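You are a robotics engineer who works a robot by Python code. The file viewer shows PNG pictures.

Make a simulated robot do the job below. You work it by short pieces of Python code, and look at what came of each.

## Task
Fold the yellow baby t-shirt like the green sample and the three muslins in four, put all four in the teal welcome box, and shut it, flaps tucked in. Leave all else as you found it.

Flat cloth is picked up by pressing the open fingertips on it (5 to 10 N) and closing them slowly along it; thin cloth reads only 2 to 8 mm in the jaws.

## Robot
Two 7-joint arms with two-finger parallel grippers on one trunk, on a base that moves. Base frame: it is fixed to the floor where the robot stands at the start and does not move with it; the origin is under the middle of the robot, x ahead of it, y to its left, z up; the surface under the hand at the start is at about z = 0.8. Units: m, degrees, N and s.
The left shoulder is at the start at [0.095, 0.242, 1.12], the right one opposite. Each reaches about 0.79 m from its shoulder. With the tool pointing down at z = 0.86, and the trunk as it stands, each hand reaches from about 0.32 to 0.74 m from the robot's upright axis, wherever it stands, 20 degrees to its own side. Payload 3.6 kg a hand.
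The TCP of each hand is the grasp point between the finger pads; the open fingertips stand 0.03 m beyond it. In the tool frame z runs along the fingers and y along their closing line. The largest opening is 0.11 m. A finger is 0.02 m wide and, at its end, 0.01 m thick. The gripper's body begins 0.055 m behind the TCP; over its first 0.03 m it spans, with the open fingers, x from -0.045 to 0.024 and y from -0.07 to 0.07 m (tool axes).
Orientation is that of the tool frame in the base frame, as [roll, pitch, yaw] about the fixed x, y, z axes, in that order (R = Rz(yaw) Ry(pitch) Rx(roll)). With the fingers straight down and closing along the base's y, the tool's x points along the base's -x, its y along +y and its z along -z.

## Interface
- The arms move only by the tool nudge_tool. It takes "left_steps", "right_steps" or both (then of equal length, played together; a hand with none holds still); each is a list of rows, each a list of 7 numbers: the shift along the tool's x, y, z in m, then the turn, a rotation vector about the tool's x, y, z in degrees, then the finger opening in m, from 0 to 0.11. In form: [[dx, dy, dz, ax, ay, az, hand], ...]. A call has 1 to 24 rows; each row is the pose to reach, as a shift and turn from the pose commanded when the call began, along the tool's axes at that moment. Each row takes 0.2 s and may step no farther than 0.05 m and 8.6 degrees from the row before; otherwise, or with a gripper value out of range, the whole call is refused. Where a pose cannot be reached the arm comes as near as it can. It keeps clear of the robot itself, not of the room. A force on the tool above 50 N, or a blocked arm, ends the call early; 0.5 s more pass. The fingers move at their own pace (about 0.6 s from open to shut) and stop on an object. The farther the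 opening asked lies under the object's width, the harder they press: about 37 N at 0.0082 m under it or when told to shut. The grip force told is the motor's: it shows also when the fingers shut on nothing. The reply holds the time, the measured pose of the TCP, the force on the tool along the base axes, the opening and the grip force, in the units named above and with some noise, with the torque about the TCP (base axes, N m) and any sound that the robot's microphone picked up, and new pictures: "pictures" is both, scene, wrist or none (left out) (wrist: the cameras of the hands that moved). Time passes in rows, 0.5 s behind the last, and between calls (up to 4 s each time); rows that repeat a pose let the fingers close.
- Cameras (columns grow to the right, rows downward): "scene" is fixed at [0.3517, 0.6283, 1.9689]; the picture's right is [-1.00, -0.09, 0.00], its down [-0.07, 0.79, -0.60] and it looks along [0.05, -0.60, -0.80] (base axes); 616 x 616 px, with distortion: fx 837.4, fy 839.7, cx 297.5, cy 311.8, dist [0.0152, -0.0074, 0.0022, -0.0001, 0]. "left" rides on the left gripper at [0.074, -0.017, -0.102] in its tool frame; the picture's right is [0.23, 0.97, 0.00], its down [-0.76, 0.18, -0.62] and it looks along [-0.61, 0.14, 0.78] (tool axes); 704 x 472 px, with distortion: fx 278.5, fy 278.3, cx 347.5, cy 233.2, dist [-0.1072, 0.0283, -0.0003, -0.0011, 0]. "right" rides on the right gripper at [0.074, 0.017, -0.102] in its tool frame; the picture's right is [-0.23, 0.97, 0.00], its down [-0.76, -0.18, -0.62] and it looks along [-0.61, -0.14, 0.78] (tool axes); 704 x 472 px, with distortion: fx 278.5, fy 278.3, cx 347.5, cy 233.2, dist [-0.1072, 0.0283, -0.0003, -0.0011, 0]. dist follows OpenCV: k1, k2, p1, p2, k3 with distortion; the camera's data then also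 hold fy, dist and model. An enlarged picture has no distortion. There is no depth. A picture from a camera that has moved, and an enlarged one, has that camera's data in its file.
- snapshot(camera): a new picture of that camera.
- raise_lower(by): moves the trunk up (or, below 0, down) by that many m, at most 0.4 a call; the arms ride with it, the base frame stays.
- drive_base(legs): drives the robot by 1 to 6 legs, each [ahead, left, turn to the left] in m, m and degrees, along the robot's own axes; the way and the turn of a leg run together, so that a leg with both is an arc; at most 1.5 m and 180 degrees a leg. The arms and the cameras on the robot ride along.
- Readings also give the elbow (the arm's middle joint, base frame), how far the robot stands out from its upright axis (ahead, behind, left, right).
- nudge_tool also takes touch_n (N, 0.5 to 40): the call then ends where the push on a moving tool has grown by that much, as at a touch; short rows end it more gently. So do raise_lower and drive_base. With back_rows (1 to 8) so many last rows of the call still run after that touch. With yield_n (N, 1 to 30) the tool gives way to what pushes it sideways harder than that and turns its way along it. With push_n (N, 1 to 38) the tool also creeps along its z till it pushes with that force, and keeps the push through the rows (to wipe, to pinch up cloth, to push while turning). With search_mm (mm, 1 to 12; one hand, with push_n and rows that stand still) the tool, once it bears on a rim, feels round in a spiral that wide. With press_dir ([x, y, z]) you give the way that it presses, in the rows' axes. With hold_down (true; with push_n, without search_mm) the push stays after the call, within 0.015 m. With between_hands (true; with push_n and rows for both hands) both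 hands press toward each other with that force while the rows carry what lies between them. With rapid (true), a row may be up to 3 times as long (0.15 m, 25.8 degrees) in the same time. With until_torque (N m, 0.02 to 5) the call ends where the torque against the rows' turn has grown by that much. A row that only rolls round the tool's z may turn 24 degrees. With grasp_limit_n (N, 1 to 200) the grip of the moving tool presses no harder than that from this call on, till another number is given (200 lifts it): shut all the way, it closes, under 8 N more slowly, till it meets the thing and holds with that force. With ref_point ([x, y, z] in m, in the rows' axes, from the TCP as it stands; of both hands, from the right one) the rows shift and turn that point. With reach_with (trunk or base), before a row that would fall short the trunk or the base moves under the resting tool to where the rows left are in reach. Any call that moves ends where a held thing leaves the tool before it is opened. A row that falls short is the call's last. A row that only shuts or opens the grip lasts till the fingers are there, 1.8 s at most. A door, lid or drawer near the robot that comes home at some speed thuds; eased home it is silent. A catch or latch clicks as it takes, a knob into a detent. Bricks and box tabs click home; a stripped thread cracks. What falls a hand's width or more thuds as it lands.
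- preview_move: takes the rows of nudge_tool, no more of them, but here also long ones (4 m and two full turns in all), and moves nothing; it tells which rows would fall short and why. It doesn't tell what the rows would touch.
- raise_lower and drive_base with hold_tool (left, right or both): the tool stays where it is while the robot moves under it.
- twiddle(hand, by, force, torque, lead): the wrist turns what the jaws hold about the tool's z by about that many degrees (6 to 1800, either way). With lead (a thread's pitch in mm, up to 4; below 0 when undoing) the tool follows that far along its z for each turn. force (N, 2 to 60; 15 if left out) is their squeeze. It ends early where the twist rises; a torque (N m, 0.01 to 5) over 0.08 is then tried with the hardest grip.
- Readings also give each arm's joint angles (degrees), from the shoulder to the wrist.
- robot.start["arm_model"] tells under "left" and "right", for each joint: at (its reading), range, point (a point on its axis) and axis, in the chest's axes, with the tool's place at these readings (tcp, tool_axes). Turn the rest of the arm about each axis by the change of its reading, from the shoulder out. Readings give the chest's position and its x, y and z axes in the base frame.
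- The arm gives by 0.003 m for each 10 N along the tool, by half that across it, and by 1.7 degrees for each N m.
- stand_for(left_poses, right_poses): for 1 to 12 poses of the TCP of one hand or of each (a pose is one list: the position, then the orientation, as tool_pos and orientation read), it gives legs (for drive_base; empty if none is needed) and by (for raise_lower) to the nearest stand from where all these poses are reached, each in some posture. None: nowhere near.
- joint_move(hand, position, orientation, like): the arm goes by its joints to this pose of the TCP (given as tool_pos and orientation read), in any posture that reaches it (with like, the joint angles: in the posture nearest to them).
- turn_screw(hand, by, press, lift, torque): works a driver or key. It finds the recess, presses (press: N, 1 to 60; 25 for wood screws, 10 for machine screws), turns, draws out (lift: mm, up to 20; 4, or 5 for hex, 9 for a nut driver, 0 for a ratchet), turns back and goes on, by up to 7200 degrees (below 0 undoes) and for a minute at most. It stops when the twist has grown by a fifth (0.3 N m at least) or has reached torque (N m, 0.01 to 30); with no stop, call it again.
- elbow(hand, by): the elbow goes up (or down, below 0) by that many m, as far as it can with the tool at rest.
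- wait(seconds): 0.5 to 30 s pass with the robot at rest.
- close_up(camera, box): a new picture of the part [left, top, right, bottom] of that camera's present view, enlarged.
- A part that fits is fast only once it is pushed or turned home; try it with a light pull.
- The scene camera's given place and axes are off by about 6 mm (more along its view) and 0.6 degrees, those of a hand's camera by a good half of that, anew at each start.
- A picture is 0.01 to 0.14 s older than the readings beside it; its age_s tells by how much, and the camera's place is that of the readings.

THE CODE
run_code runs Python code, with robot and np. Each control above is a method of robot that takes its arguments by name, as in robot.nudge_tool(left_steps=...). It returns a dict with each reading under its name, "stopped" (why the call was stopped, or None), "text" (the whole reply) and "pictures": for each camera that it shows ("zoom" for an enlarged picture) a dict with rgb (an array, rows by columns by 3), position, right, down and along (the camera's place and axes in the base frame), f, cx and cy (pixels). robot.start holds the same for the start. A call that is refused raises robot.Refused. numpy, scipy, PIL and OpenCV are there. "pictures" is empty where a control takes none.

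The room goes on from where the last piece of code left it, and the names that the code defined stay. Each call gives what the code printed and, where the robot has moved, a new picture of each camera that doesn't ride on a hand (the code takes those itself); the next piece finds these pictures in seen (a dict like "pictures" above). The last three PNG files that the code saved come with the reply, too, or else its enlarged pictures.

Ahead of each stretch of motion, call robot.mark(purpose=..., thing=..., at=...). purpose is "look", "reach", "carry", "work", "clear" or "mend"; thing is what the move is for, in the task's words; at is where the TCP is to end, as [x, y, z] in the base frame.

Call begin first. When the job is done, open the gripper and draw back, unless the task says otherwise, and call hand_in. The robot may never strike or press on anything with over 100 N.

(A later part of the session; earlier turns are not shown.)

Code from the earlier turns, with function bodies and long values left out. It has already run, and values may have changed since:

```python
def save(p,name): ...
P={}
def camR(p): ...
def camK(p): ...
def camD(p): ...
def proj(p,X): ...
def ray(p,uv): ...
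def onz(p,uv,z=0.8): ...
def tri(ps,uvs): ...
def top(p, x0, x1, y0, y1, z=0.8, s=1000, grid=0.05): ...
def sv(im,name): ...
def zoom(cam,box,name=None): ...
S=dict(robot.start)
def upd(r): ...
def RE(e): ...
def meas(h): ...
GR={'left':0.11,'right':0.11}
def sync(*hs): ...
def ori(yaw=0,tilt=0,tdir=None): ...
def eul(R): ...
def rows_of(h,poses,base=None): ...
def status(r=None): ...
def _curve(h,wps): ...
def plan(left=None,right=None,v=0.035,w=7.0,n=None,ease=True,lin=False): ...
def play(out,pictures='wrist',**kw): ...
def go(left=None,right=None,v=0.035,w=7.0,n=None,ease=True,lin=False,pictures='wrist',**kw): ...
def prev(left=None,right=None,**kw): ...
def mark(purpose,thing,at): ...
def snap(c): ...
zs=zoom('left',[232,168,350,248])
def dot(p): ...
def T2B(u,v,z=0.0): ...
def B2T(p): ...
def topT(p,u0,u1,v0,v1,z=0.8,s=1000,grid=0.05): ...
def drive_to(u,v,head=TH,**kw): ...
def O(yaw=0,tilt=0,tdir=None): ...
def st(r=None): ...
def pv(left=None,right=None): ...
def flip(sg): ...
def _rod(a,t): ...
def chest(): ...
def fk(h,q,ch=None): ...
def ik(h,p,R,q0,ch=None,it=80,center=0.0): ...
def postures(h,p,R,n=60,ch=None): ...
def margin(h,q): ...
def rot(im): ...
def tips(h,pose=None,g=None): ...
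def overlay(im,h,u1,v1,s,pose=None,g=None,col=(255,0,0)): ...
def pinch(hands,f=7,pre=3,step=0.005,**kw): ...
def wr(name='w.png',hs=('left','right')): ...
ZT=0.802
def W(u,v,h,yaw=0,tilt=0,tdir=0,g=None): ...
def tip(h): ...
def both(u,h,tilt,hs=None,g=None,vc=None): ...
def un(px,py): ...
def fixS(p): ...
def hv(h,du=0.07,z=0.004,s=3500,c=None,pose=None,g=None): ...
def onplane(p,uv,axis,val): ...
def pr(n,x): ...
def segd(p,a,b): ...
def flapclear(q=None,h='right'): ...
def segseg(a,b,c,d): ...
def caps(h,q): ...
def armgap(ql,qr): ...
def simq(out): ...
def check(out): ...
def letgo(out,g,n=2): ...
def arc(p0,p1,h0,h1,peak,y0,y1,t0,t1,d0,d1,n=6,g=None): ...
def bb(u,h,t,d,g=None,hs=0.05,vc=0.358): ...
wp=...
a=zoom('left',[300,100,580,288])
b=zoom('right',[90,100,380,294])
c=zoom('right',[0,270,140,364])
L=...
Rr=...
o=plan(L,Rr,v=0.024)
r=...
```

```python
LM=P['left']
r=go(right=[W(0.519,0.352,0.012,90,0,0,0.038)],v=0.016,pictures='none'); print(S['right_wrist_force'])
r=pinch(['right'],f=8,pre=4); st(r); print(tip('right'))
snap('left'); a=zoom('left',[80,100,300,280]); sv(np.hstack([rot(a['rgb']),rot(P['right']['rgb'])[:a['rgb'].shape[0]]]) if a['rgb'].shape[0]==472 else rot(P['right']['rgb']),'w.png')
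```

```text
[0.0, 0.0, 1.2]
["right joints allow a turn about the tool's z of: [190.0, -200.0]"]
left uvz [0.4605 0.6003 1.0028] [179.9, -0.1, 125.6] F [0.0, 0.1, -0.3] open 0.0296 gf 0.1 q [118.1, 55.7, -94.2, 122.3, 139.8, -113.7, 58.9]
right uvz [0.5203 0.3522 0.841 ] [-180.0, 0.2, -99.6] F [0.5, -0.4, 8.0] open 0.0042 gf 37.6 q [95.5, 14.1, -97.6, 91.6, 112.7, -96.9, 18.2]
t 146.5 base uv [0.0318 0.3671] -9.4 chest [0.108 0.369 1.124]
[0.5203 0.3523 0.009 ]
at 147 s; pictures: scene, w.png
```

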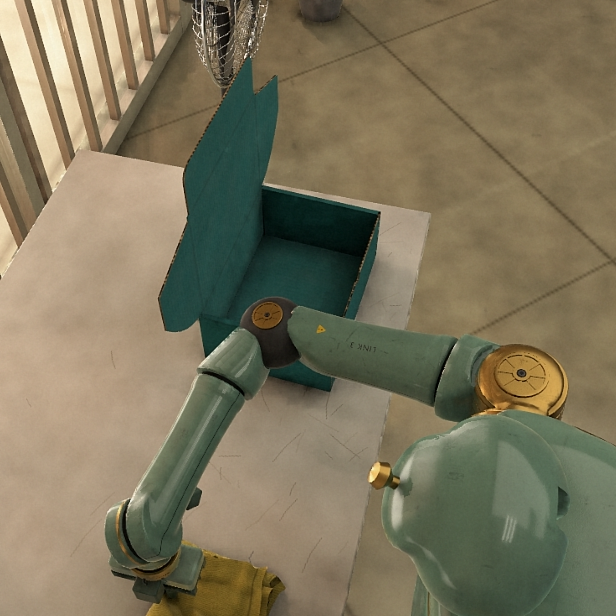

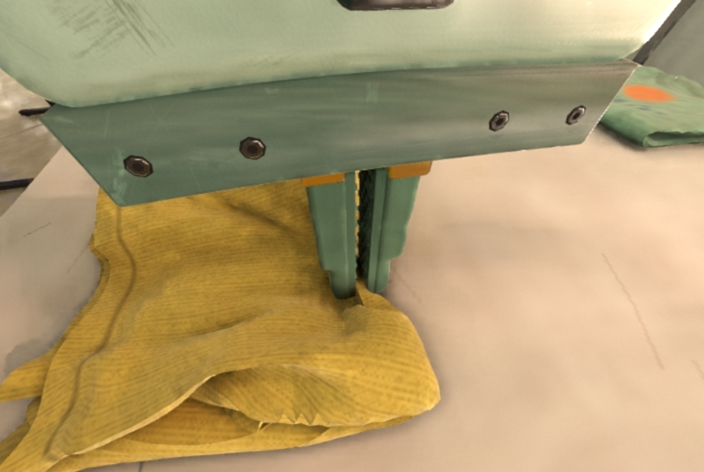

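```python
Rr=[W(0.512,0.352,0.07,90),W(0.485,0.35,0.15,88),W(0.475,0.33,0.21,80,6,0)]
mark('carry','yellow t-shirt',W(0.47,-0.10,0.03)[0])
r=go(right=Rr,v=0.022); st(r); print(tip('right'))
snap('left'); wr()
z=fixS(zoom('scene',[100,400,320,616],'z1.png'))
```

```text
["right joints allow a turn about the tool's z of: [180.0, -250.0]"]
left uvz [0.4608 0.6004 1.0027] [179.9, -0.1, 125.6] F [0.0, 0.1, -0.4] open 0.0296 gf 0.0 q [118.1, 55.7, -94.2, 122.3, 139.8, -113.7, 58.9]
right uvz [0.4713 0.3293 1.0388] [-174.0, 1.2, -109.3] F [-0.1, 0.2, -0.6] open 0.0039 gf 37.0 q [124.8, 21.0, -94.5, 109.2, 137.9, -104.4, 40.1]
t 149.4 base uv [0.0318 0.3671] -9.4 chest [0.109 0.369 1.123]
[0.4745 0.3294 0.207 ]
at 150 s; pictures: scene, w.png, z1.png
```

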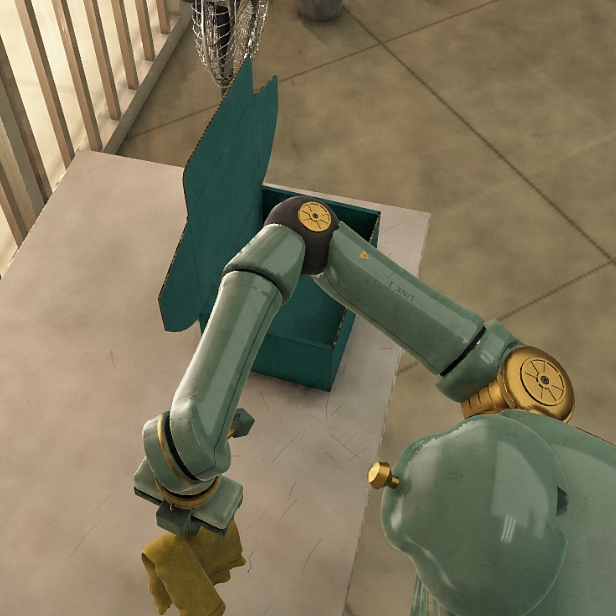

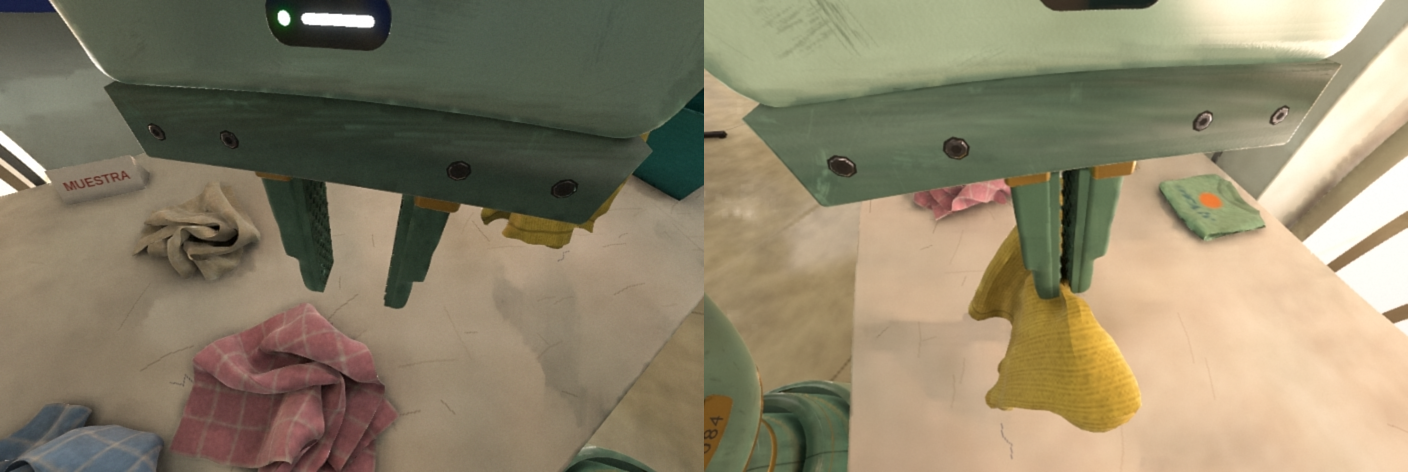

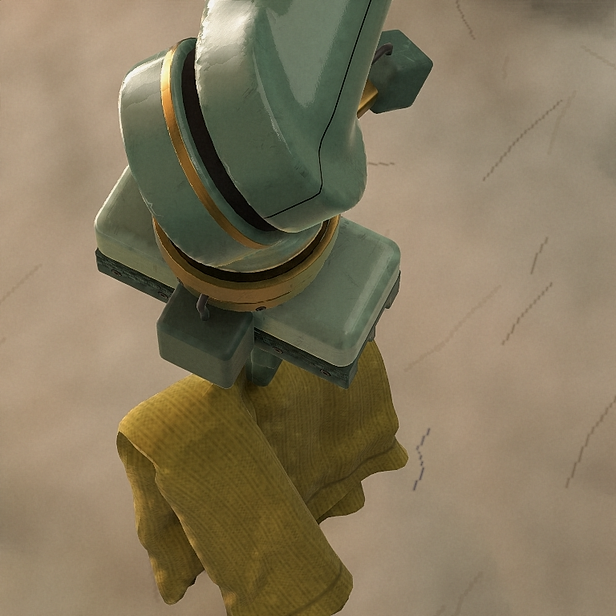

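```python
zb=fixS(zoom('scene',[150,170,400,420],'z1.png'))
sv(np.hstack([topT(zb,0.32,0.66,-0.38,0.04,z=ZT+hh,s=1500,grid=0.02) for hh in(0.0,0.117)]),'t1.png')
```

```text
at 151 s; pictures: z1.png, t1.png
```

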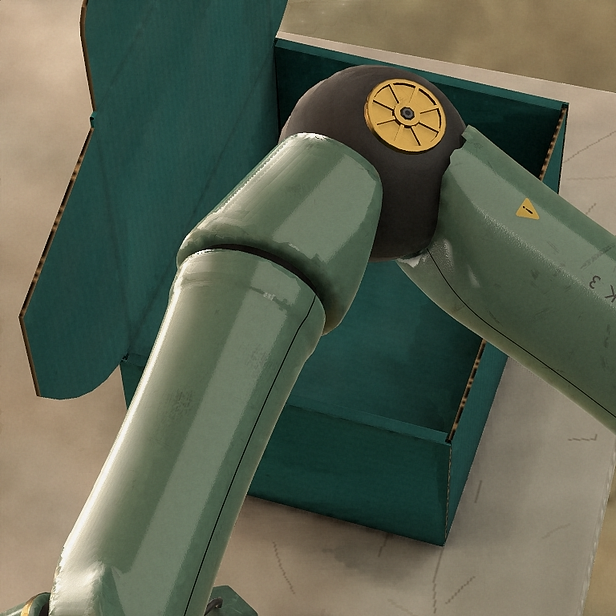

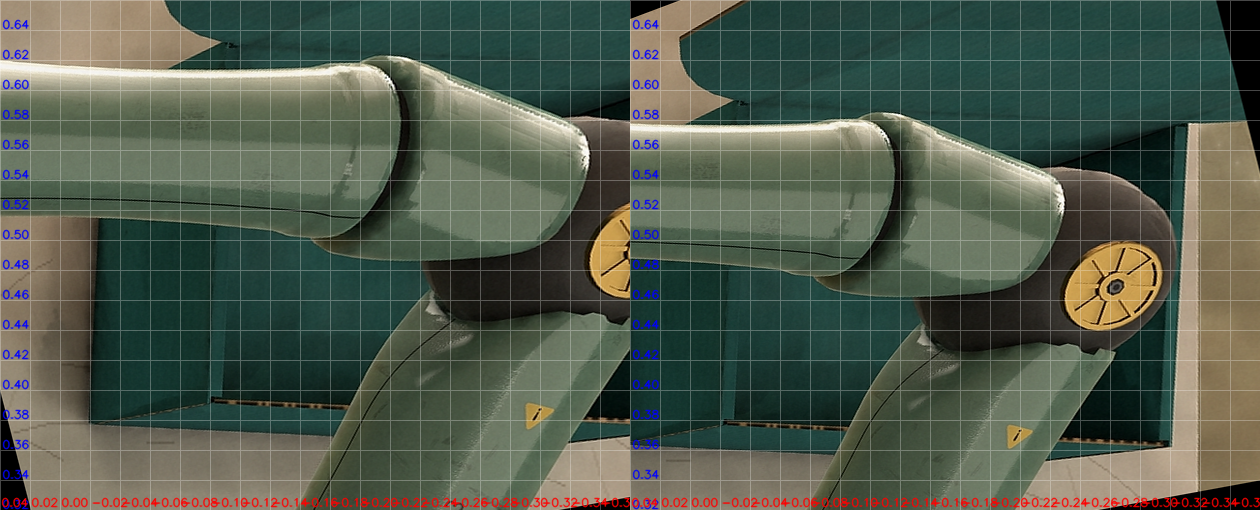

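```python
sync()
BU,BV,BA=0.478,-0.175,-2.6
def BX(a,b):  # a: away from robot, b: left, from the box centre
    t=np.radians(BA); return BU+a*np.cos(t)-b*np.sin(t),BV+a*np.sin(t)+b*np.cos(t)
Rr=[W(0.465,0.18,0.30,52,14,0),W(0.462,0.02,0.325,26,16,0),W(*BX(-0.005,-0.02),0.32,2,12,0),W(*BX(0,-0.066),0.26,BA,6,0),W(*BX(0,-0.068),0.185,BA,0,0)]
nx=[W(*BX(0,-0.03),0.14,BA),W(*BX(0,0.062),0.04,BA)]
o=plan(right=Rr,v=0.032); check(plan(right=Rr+nx)); r=prev(right=Rr+nx)
if 'every row' in r['text']:
    mark('carry','yellow t-shirt',nx[-1][0])
    r=play(o); st(r); wr(hs=('right',)); print(tip('right'))
    z=fixS(zoom('scene',[150,150,400,400],'z1.png'))
```

```text
arm gap (np.float64(0.152), 5, 8) row 0 flap 0.087 ikerr 0.0
27 rows: every row is in reach
["right joints allow a turn about the tool's z of: [140.0, -210.0]"]
left uvz [0.4609 0.6001 1.0028] [179.9, -0.1, 125.6] F [-0.5, 0.1, -1.1] open 0.0296 gf 0.0 q [118.1, 55.7, -94.2, 122.3, 139.8, -113.7, 58.9]
right uvz [ 0.4769 -0.2425  1.018 ] [-179.8, -0.1, 168.4] F [-0.2, 0.1, -0.3] open 0.0036 gf 36.9 q [132.8, 80.5, -109.9, 73.7, 136.4, -126.7, 39.7]
t 155.7 base uv [0.0318 0.3671] -9.4 chest [0.109 0.369 1.124]
[ 0.4768 -0.2426  0.186 ]
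at 156 s; pictures: scene, w.png, z1.png
```

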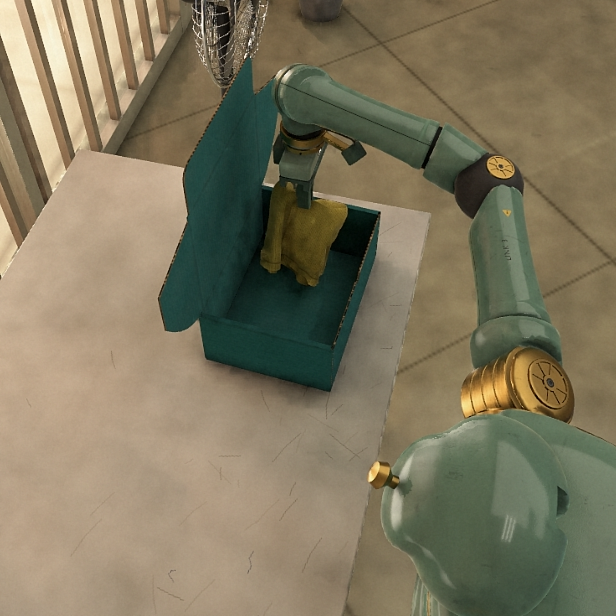

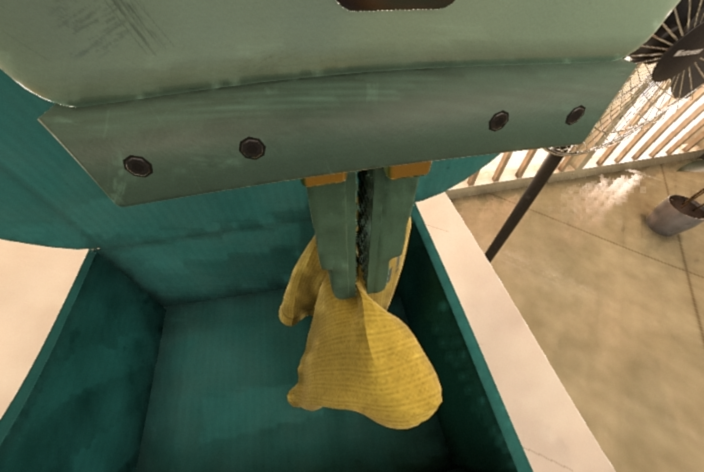

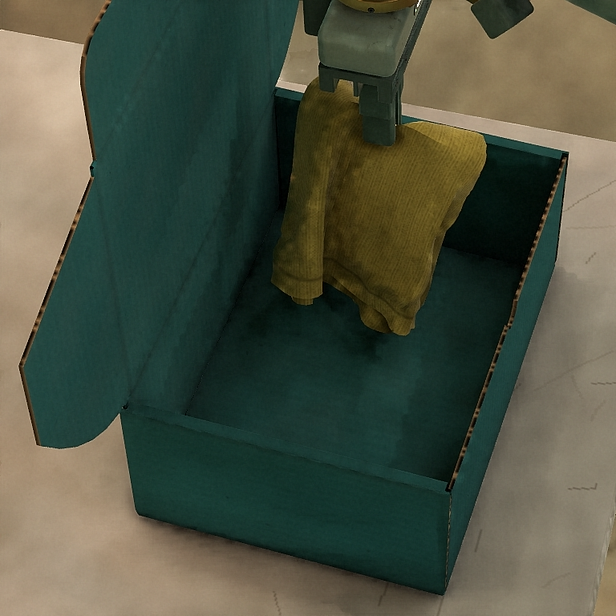

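```python
def T(x): return np.round(B2T(x)-[0,0,ZT],3)
for a,b in(([412,326],un(291,403)),([300,303],un(283,323)),([484,140],un(432,412))):
    X,e=tri([z,P['right']],[a,b]); print(T(X),e)
a=zoom('right',[230,30,450,270]); sv(rot(a['rgb']),'z2.png')
```

```text
[ 0.443 -0.181  0.069] [0.0035, 0.0035]
[ 0.518 -0.183  0.065] [0.0012, 0.0012]
[ 0.409 -0.258  0.18 ] [0.0017, 0.0017]
at 158 s; pictures: z2.png
```

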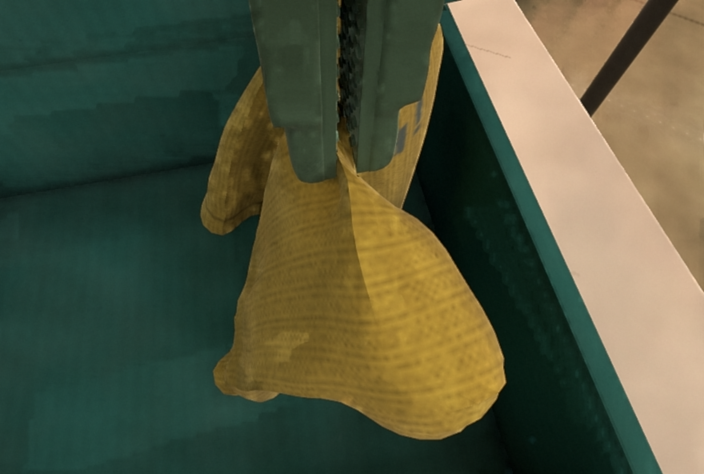

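```python
Rr=[W(*BX(0,-0.062),0.172,BA,42,-90+BA)]
r=prev(right=Rr+[W(*BX(0,-0.02),0.12,BA,35,-90+BA),W(*BX(0,0.062),0.04,BA)])
r=go(right=Rr); st(r); wr(hs=('right',)); print(tip('right'))
z=fixS(zoom('scene',[150,150,400,400],'z1.png'))
```

```text
14 rows: every row is in reach
["right joints allow a turn about the tool's z of: [100.0, -240.0]"]
left uvz [0.4609 0.6001 1.0027] [179.9, -0.1, 125.6] F [-0.3, 0.0, -0.5] open 0.0296 gf 0.0 q [117.5, 55.7, -94.3, 122.2, 139.2, -113.4, 58.6]
right uvz [ 0.4788 -0.2166  0.9974] [-137.8, -0.2, 168.6] F [-0.1, 0.0, -0.2] open 0.0036 gf 36.1 q [127.3, 79.5, -115.9, 103.7, 104.3, -133.3, 69.5]
t 160.1 base uv [0.0318 0.3671] -9.4 chest [0.108 0.368 1.126]
[ 0.478  -0.2367  0.1732]
at 161 s; pictures: scene, w.png, z1.png
```

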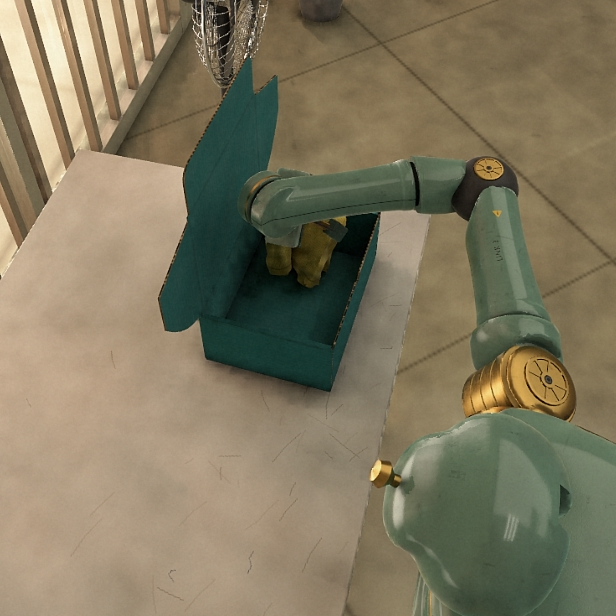

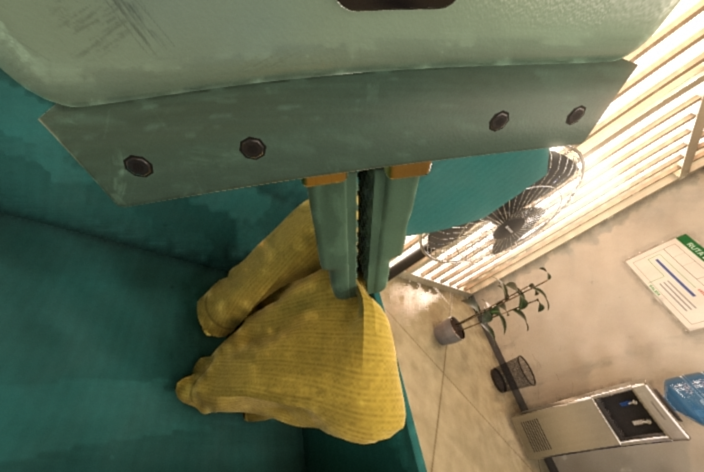

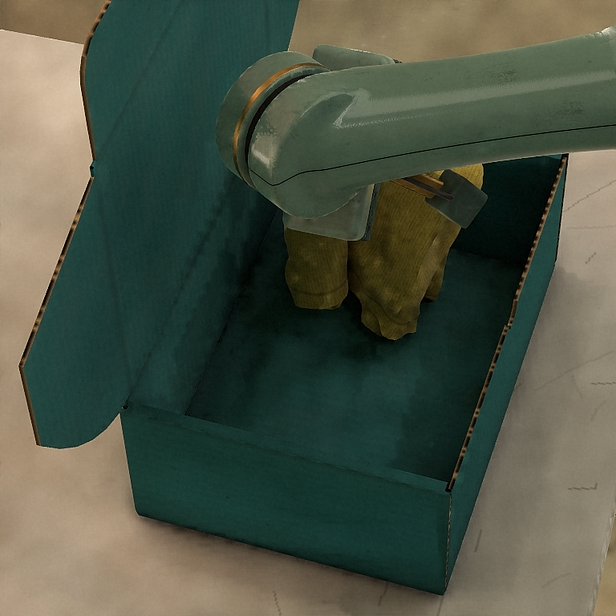

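```python
for a,b in(([400,337],un(178,395)),([318,308],un(205,333)),([430,298],un(249,419)),([482,170],un(385,440))):
    X,e=tri([z,P['right']],[a,b]); print(T(X),e)
a=zoom('right',[280,20,560,290]); sv(rot(a['rgb']),'z2.png')
b=zoom('scene',[250,200,360,310],'z1.png')
```

```text
[ 0.451 -0.185  0.05 ] [0.0033, 0.0033]
[ 0.511 -0.21   0.026] [0.0044, 0.0044]
[ 0.44  -0.244  0.024] [0.0008, 0.0008]
[ 0.406 -0.237  0.168] [0.0038, 0.0038]
at 161 s; pictures: z2.png, z1.png
```

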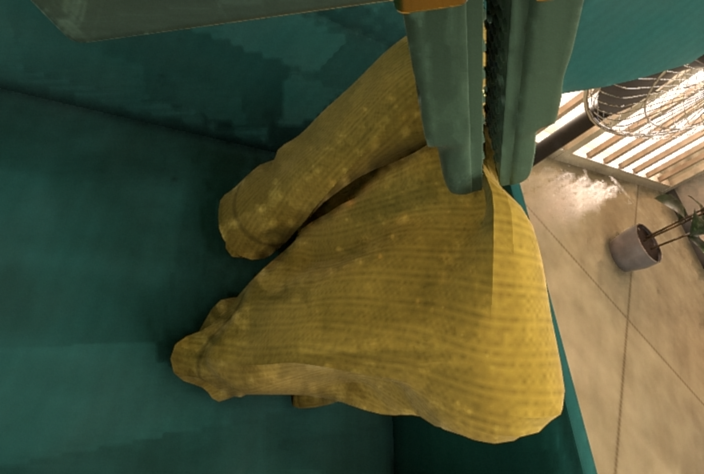

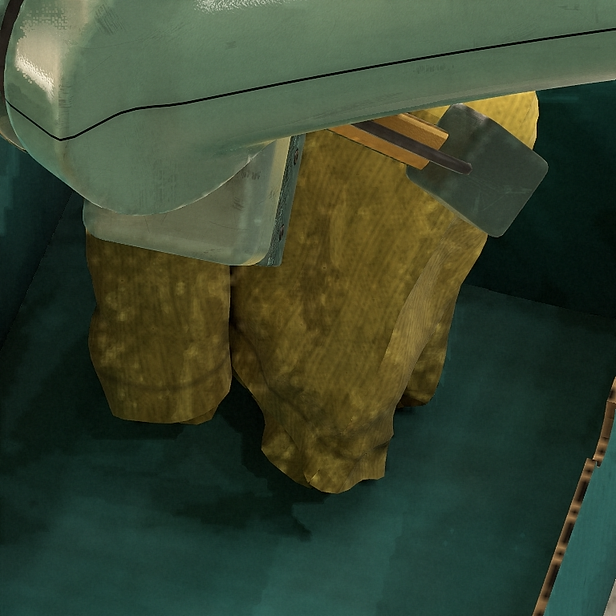

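```python
sync()
Rr=[W(*BX(0,-0.05),0.27,0,20,-70),W(0.465,-0.10,0.325,15,15,-20),W(0.462,0.05,0.325,40,15,0),W(0.43,0.22,0.26,72,10,0),W(0.405,0.335,0.185,90,0,0),W(0.425,0.345,0.15,90,0,0),W(0.49,0.345,0.085,90,6,180),W(0.555,0.345,0.04,90,10,180),W(0.585,0.345,0.028,90,10,180)]
o=plan(right=Rr,v=0.034,w=7.5); check(o); r=prev(right=Rr)
if 'every row' in r['text']:
    mark('mend','yellow t-shirt',Rr[-1][0])
    r=play(o); st(r); snap('left'); wr(); print(tip('right'))
    z=fixS(zoom('scene',[90,470,310,616],'z1.png'))
```

```text
arm gap (np.float64(0.103), 5, 8) row 23 flap 0.081 ikerr 0.0001
29 rows: every row is in reach
["right joints allow a turn about the tool's z of: [190.0, -190.0]"]
left uvz [0.461  0.6003 1.0026] [179.9, -0.1, 125.6] F [0.3, 0.1, -0.5] open 0.0296 gf 0.1 q [118.0, 55.7, -94.3, 122.3, 139.7, -113.7, 58.8]
right uvz [0.592  0.3448 0.8604] [170.4, -0.1, -99.4] F [-0.5, 0.0, 0.2] open 0.0034 gf 37.3 q [96.6, 5.8, -95.2, 61.3, 129.7, -106.5, -0.8]
t 168.2 base uv [0.0317 0.367 ] -9.4 chest [0.109 0.369 1.124]
[0.587  0.3448 0.0288]
at 168 s; pictures: scene, w.png, z1.png
```

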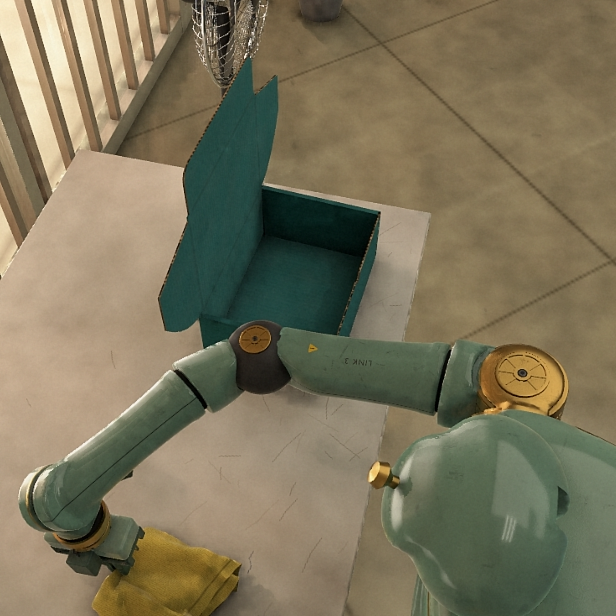

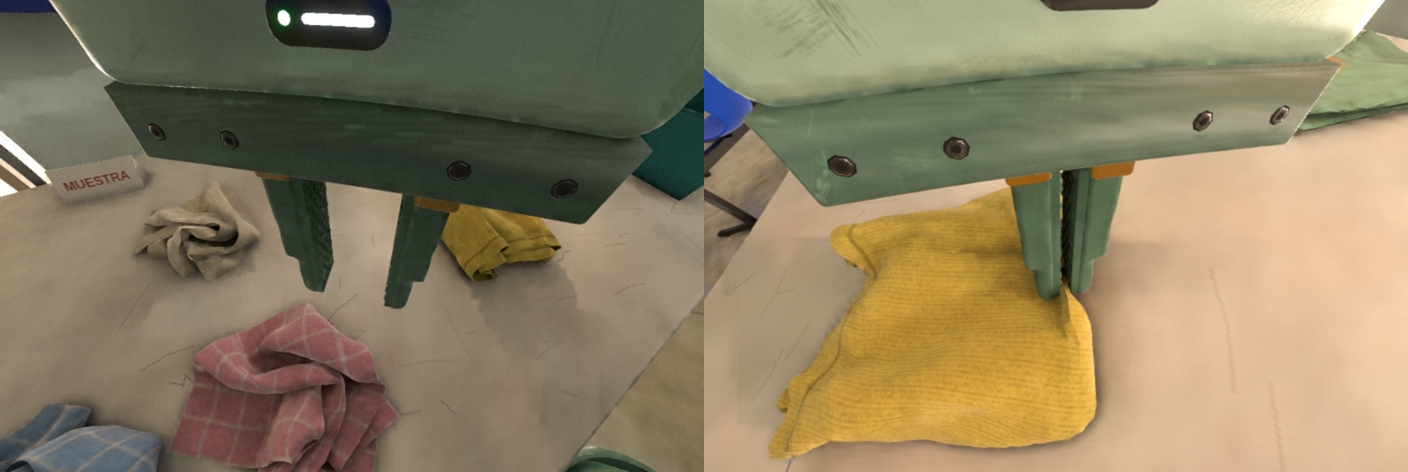

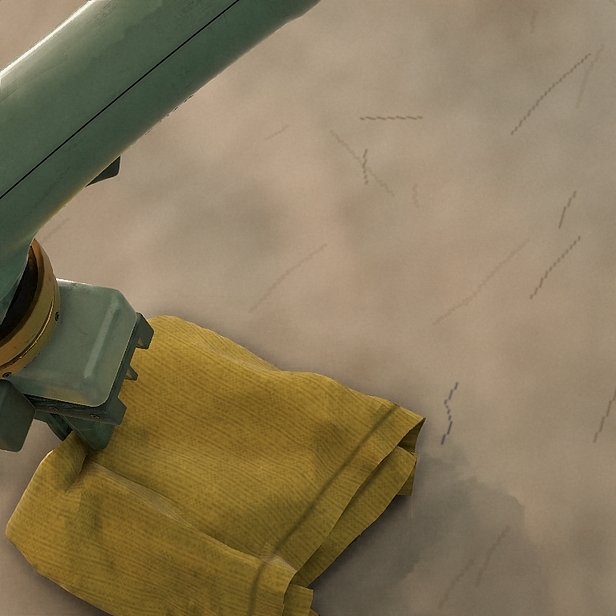

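```python
o=plan(right=[W(0.592,0.345,0.018,90,10,180)],n=1,ease=False); p_,R_,_=o['right'][0]
o['right']+=[(p_,R_,0.035)]*2; play(o,pictures='none')
mark('clear','yellow t-shirt',W(0.56,0.27,0.1)[0])
r=go(right=[W(0.594,0.34,0.05,90,6,180),W(0.54,0.27,0.10,90,8,90,0.035)]); st(r); snap('left'); wr()
z=fixS(zoom('scene',[70,490,270,616],'z1.png'))
sv(np.hstack([topT(p,0.36,0.66,0.23,0.5,z=ZT+0.018,s=1600,grid=0.02) for p in(P['left'],P['right'],z)]),'t1.png')
```

```text
["right joints allow a turn about the tool's z of: [200.0, -210.0]"]
left uvz [0.4609 0.6005 1.0025] [180.0, -0.1, 125.6] F [-0.1, 0.2, -0.2] open 0.0296 gf 0.1 q [118.0, 55.7, -94.2, 122.3, 139.7, -113.6, 58.8]
right uvz [0.5421 0.2657 0.9327] [-179.6, 8.0, -99.5] F [-0.2, 0.2, 0.1] open 0.0346 gf 0.1 q [102.7, 32.8, -90.6, 100.9, 123.3, -98.6, 8.3]
t 170.8 base uv [0.0318 0.3671] -9.3 chest [0.109 0.369 1.124]
at 171 s; pictures: scene, w.png, z1.png, t1.png
```

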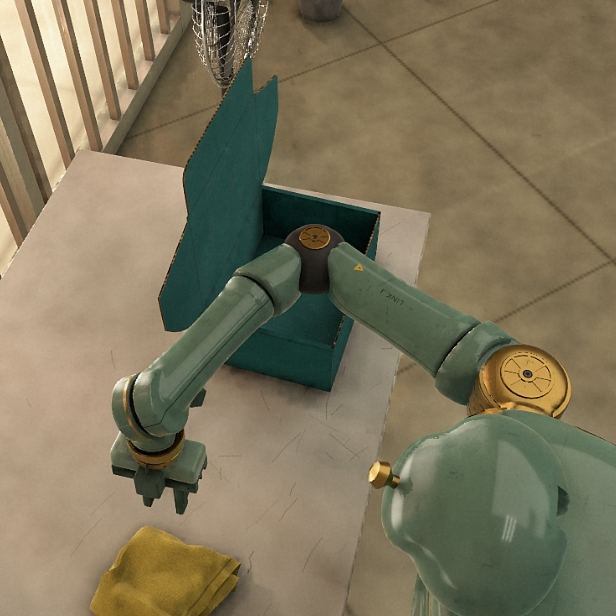

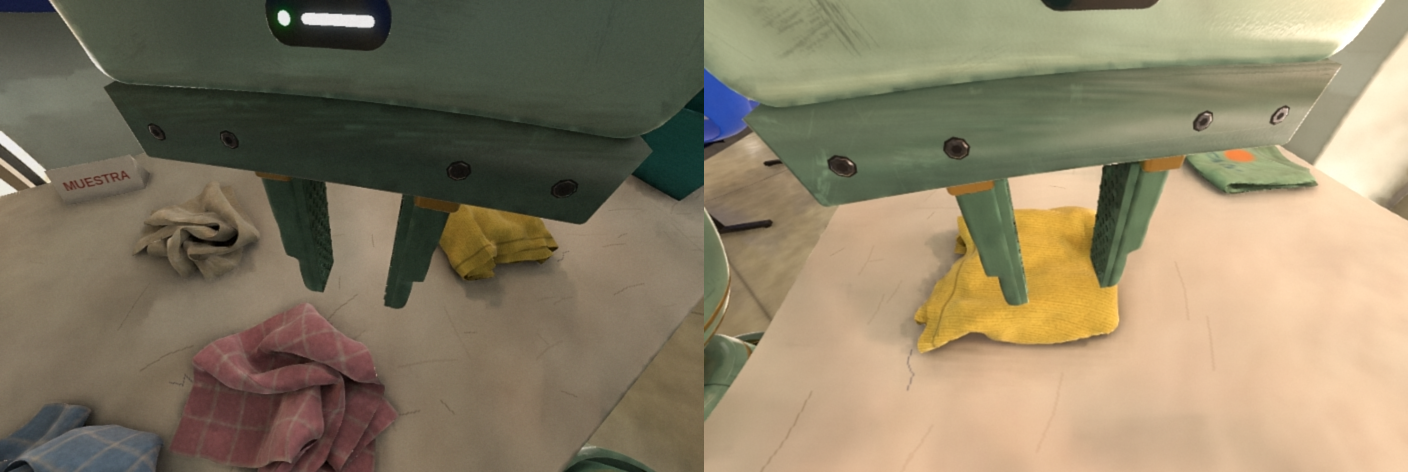

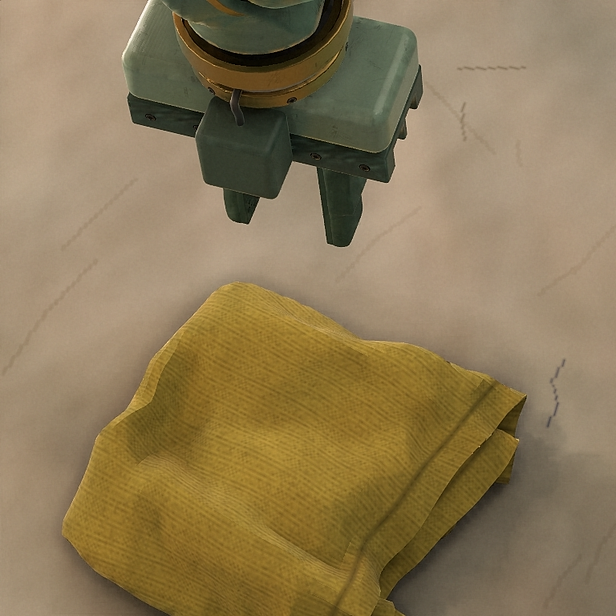

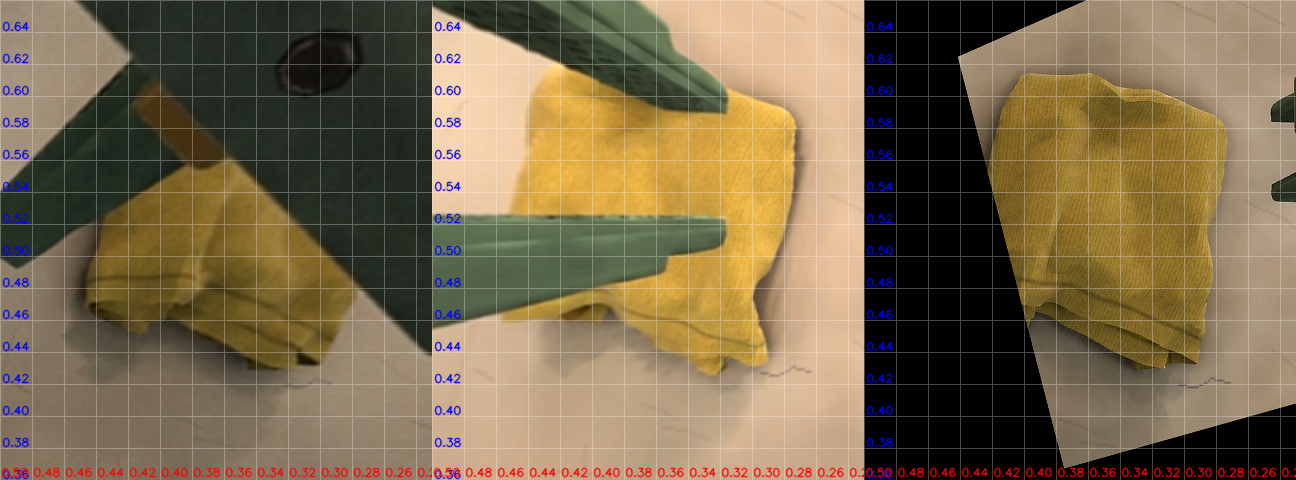

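```python
L=[W(0.56,0.47,0.11,-80,8,-101,0.036),W(0.603,0.396,0.06,-101,14,-101,0.036)]
Rr=[W(0.565,0.28,0.085,84,11,82,0.036),W(0.583,0.293,0.06,79,14,79,0.036)]
o=plan(L,Rr); check(o); r=prev(L,Rr)
if 'every row' in r['text']:
    mark('reach','yellow t-shirt',W(0.603,0.396,0.01,-101,14,-101)[0])
    r=play(o); st(r); wr()
    sv(np.hstack([hv('left',du=0.08,s=3000,z=0.015),hv('right',du=0.08,s=3000,z=0.015)]),'t1.png')
```

```text
arm gap (np.float64(0.017), 8, 8) row 9 flap 0.044 ikerr 0.0002
10 rows: every row is in reach
["left joints allow a turn about the tool's z of: [170.0, -220.0]", "right joints allow a turn about the tool's z of: [200.0, -190.0]"]
left uvz [0.6041 0.4027 0.8919] [180.0, 14.2, 69.6] F [-0.5, 0.2, 0.0] open 0.0356 gf 0.1 q [88.6, 16.2, -76.1, 74.6, 117.3, -103.9, -12.4]
right uvz [0.584  0.286  0.8923] [-179.8, 14.1, -110.3] F [-0.3, 0.0, 0.2] open 0.0346 gf 0.1 q [95.9, 29.3, -88.7, 91.2, 114.6, -89.0, 8.7]
t 173.2 base uv [0.0318 0.3671] -9.4 chest [0.109 0.369 1.123]
at 173 s; pictures: scene, w.png, t1.png
```

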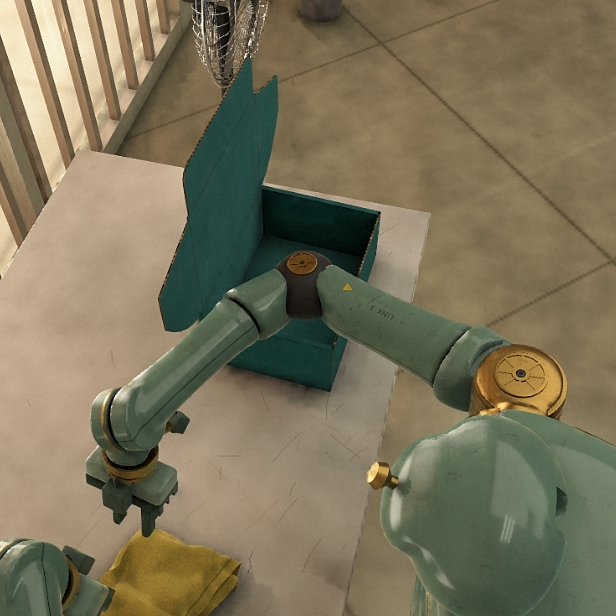

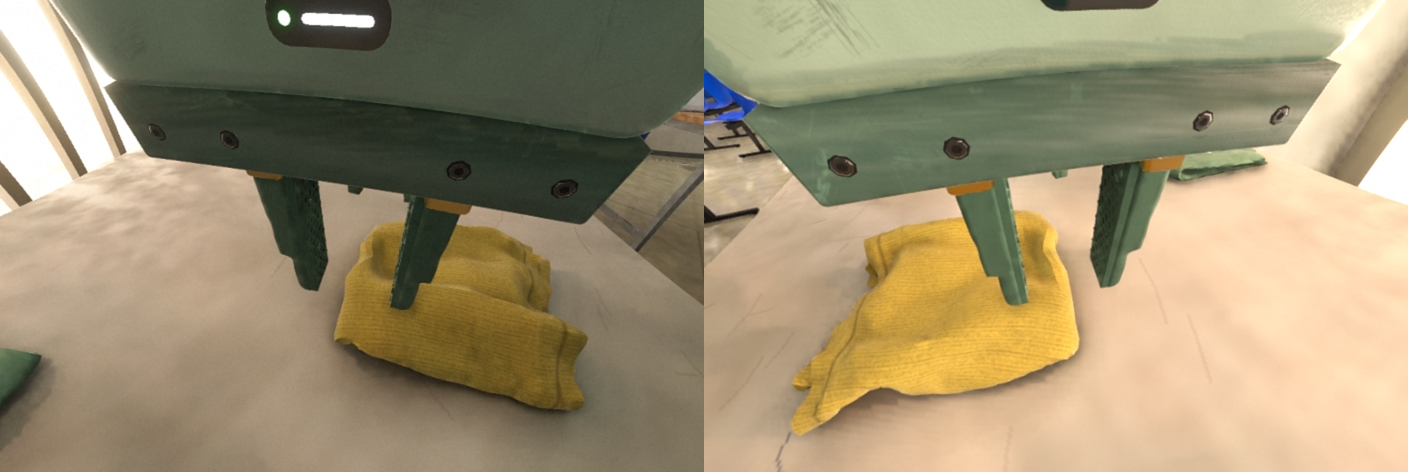

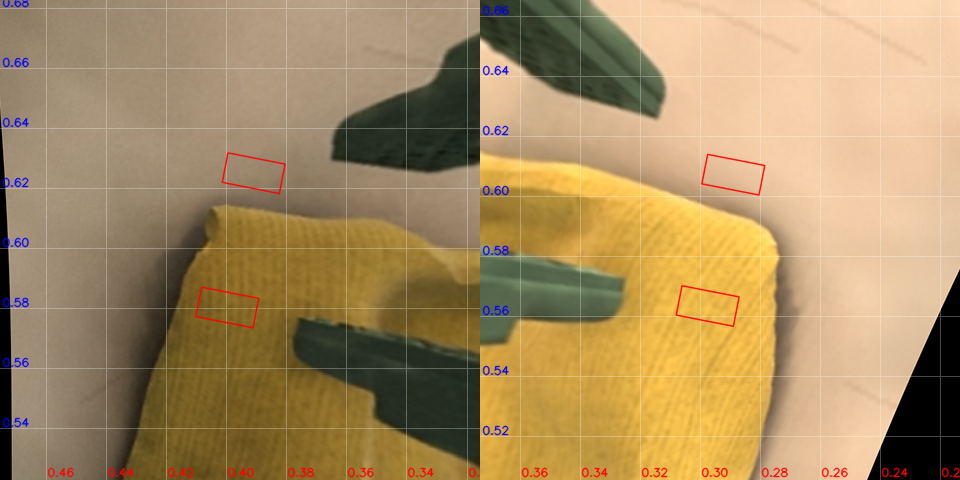

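```python
L=[W(0.600,0.397,0.012,-101,14,-101,0.036)]; Rr=[W(0.581,0.289,0.014,79,14,79,0.036)]
r=go(L,Rr,v=0.018,pictures='none'); print(S['left_wrist_force'],S['right_wrist_force'])
r=pinch(['left','right'],f=8,pre=4); st(r); wr(); print(tip('left'),tip('right'))
```

```text
[0.1, 0.4, 0.5] [-0.2, 0.2, 0.5]
["left joints allow a turn about the tool's z of: [160.0, -220.0]", "right joints allow a turn about the tool's z of: [200.0, -180.0]"]
left uvz [0.6006 0.4005 0.8359] [179.8, 14.0, 69.4] F [0.1, 1.6, 7.8] open 0.0044 gf 36.9 q [82.5, 15.2, -76.5, 72.5, 109.8, -98.6, -17.0]
right uvz [0.5817 0.2841 0.8388] [-179.9, 14.3, -110.8] F [-0.6, -1.0, 7.5] open 0.0065 gf 8.1 q [89.4, 28.9, -89.3, 89.3, 107.6, -84.0, 5.7]
t 188.3 base uv [0.0318 0.3671] -9.4 chest [0.108 0.369 1.123]
[0.5992 0.3934 0.0048] [0.5833 0.2914 0.0077]
at 188 s; pictures: scene, w.png
```

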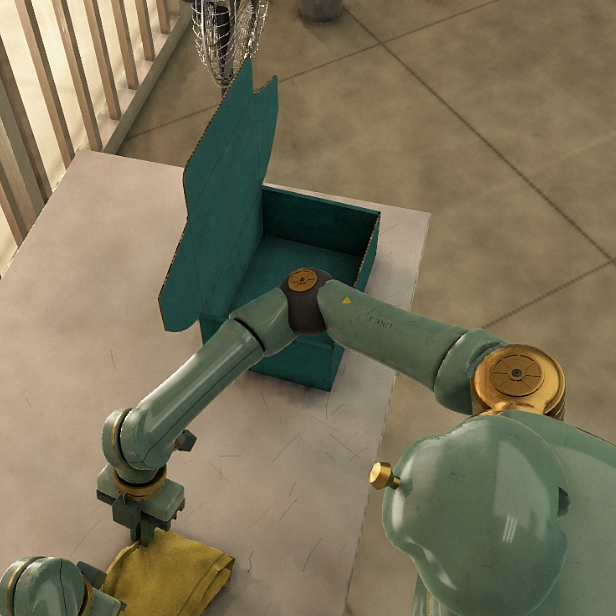

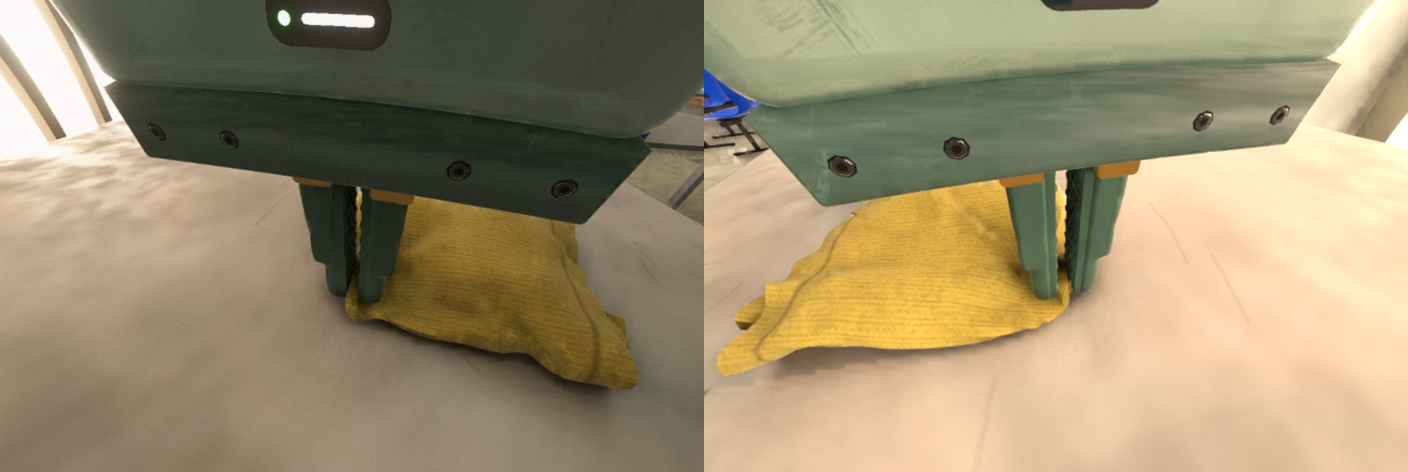

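```python
def pair(u,v,h,ang,hs,fw,out,g=None):
    t=np.radians(ang); res=[]
    for sg in(1,-1):
        d=np.degrees(np.arctan2(-sg*out,fw))+ang
        res.append(W(u-sg*hs*np.sin(t),v+sg*hs*np.cos(t),h,-90*sg+ang,np.hypot(fw,out),d,g))
    return res
def LR(wp): return [w[0] for w in wp],[w[1] for w in wp]
L,Rr=LR([pair(0.583,0.343,0.06,-8,0.054,0,14),pair(0.54,0.35,0.17,-5,0.055,8,14),pair(0.49,0.366,0.32,BA,0.055,20,14)])
o=plan(L,Rr,v=0.028); check(o); r=prev(L,Rr)
if 'every row' in r['text']:
    mark('carry','yellow t-shirt',W(*BX(-0.07,0),0.045)[0])
    r=play(o); st(r); wr(); print(tip('left'),tip('right'))
    z=fixS(zoom('scene',[90,430,310,616],'z1.png'))
```

```text
arm gap (np.float64(0.017), 8, 8) row 0 flap 0.045 ikerr 0.0002
11 rows: every row is in reach
["left joints allow a turn about the tool's z of: [240.0, -180.0]", "right joints allow a turn about the tool's z of: [170.0, -240.0]"]
left uvz [0.4837 0.4297 1.1465] [159.8, 13.9, 75.8] F [0.0, -0.4, -1.2] open 0.0042 gf 36.8 q [122.8, 31.5, -73.9, 113.2, 134.8, -109.9, 28.7]
right uvz [0.4779 0.3052 1.1448] [-159.6, 13.3, -99.2] F [-0.4, 0.3, 0.0] open 0.0036 gf 36.9 q [130.6, 32.4, -82.2, 115.0, 134.4, -103.2, 30.8]
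t 191.7 base uv [0.0318 0.3671] -9.4 chest [0.109 0.369 1.123]
[0.4935 0.4221 0.3172] [0.4883 0.3117 0.3154]
at 193 s; pictures: scene, w.png, z1.png
```

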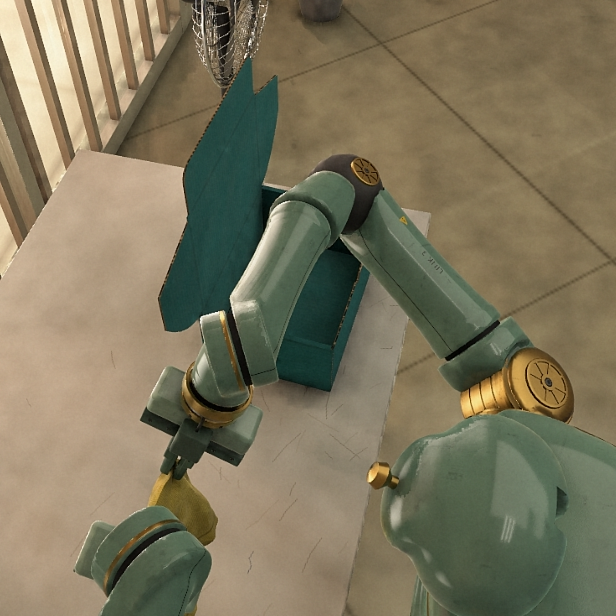

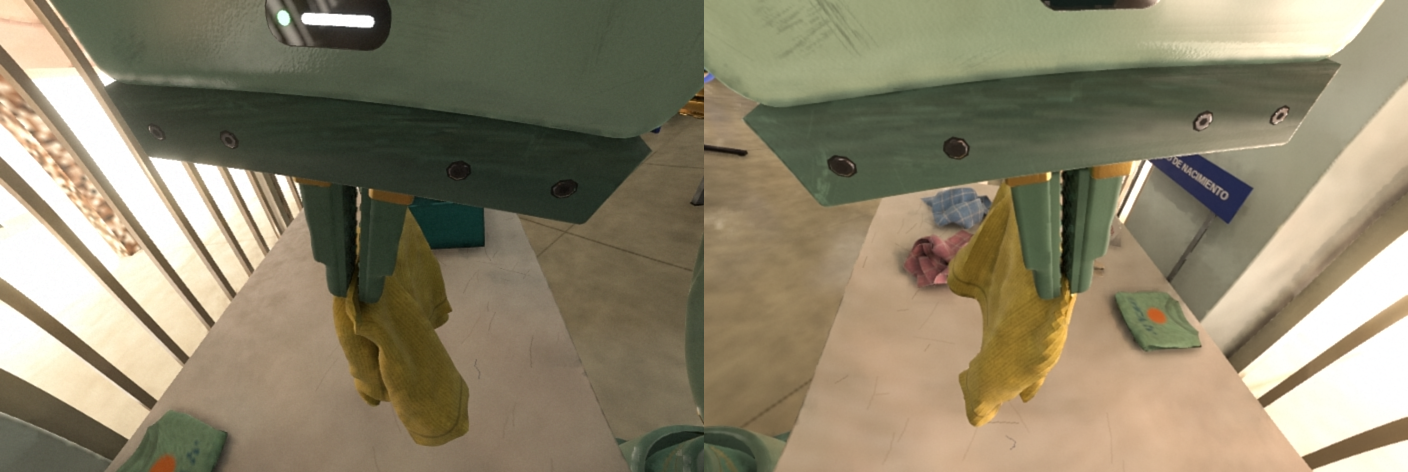

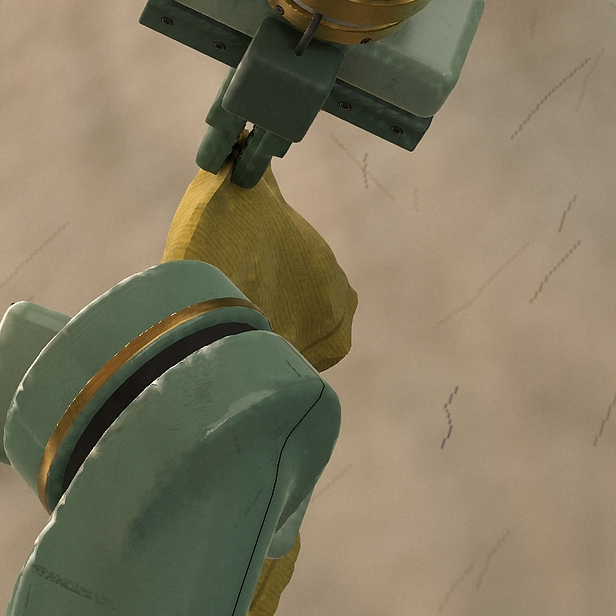

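```python
sync()
L,Rr=LR([pair(0.60,0.345,0.24,-1,0.056,22,14),pair(0.685,0.34,0.17,0,0.056,25,14),pair(0.66,0.34,0.135,0,0.056,25,14),pair(0.56,0.34,0.085,0,0.056,25,14),pair(0.47,0.34,0.042,0,0.056,25,14),pair(0.435,0.34,0.03,0,0.056,25,14)])
o=plan(L,Rr,v=0.03); check(o); r=prev(L,Rr)
if 'every row' in r['text']:
    mark('work','yellow t-shirt',(L[-1][0]+Rr[-1][0])/2)
    r=play(o); st(r); wr(); print(tip('left'),tip('right'))
    z=fixS(zoom('scene',[70,470,290,616],'z1.png'))
    sv(np.hstack([topT(p,0.38,0.68,0.22,0.49,z=ZT+0.022,s=1600,grid=0.02) for p in(P['left'],P['right'],z)]),'t1.png')
```

```text
arm gap (np.float64(0.021), 8, 8) row 0 flap 0.044 ikerr 0.0
17 rows: every row is in reach
["left joints allow a turn about the tool's z of: [270.0, -130.0]", "right joints allow a turn about the tool's z of: [170.0, -250.0]"]
left uvz [0.4225 0.403  0.8581] [154.1, 13.7, 77.5] F [-0.1, -0.4, -0.9] open 0.0042 gf 36.9 q [79.8, 28.2, -91.8, 134.7, 72.9, -106.5, 48.9]
right uvz [0.4218 0.2779 0.8587] [-154.6, 13.7, -96.2] F [-0.3, 0.4, 0.2] open 0.0036 gf 36.9 q [83.7, 40.8, -95.6, 140.7, 69.8, -97.0, 42.3]
t 197.0 base uv [0.0318 0.3671] -9.4 chest [0.108 0.368 1.125]
[0.4353 0.3959 0.0299] [0.4343 0.285  0.0304]
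at 197 s; pictures: scene, w.png, z1.png, t1.png
```

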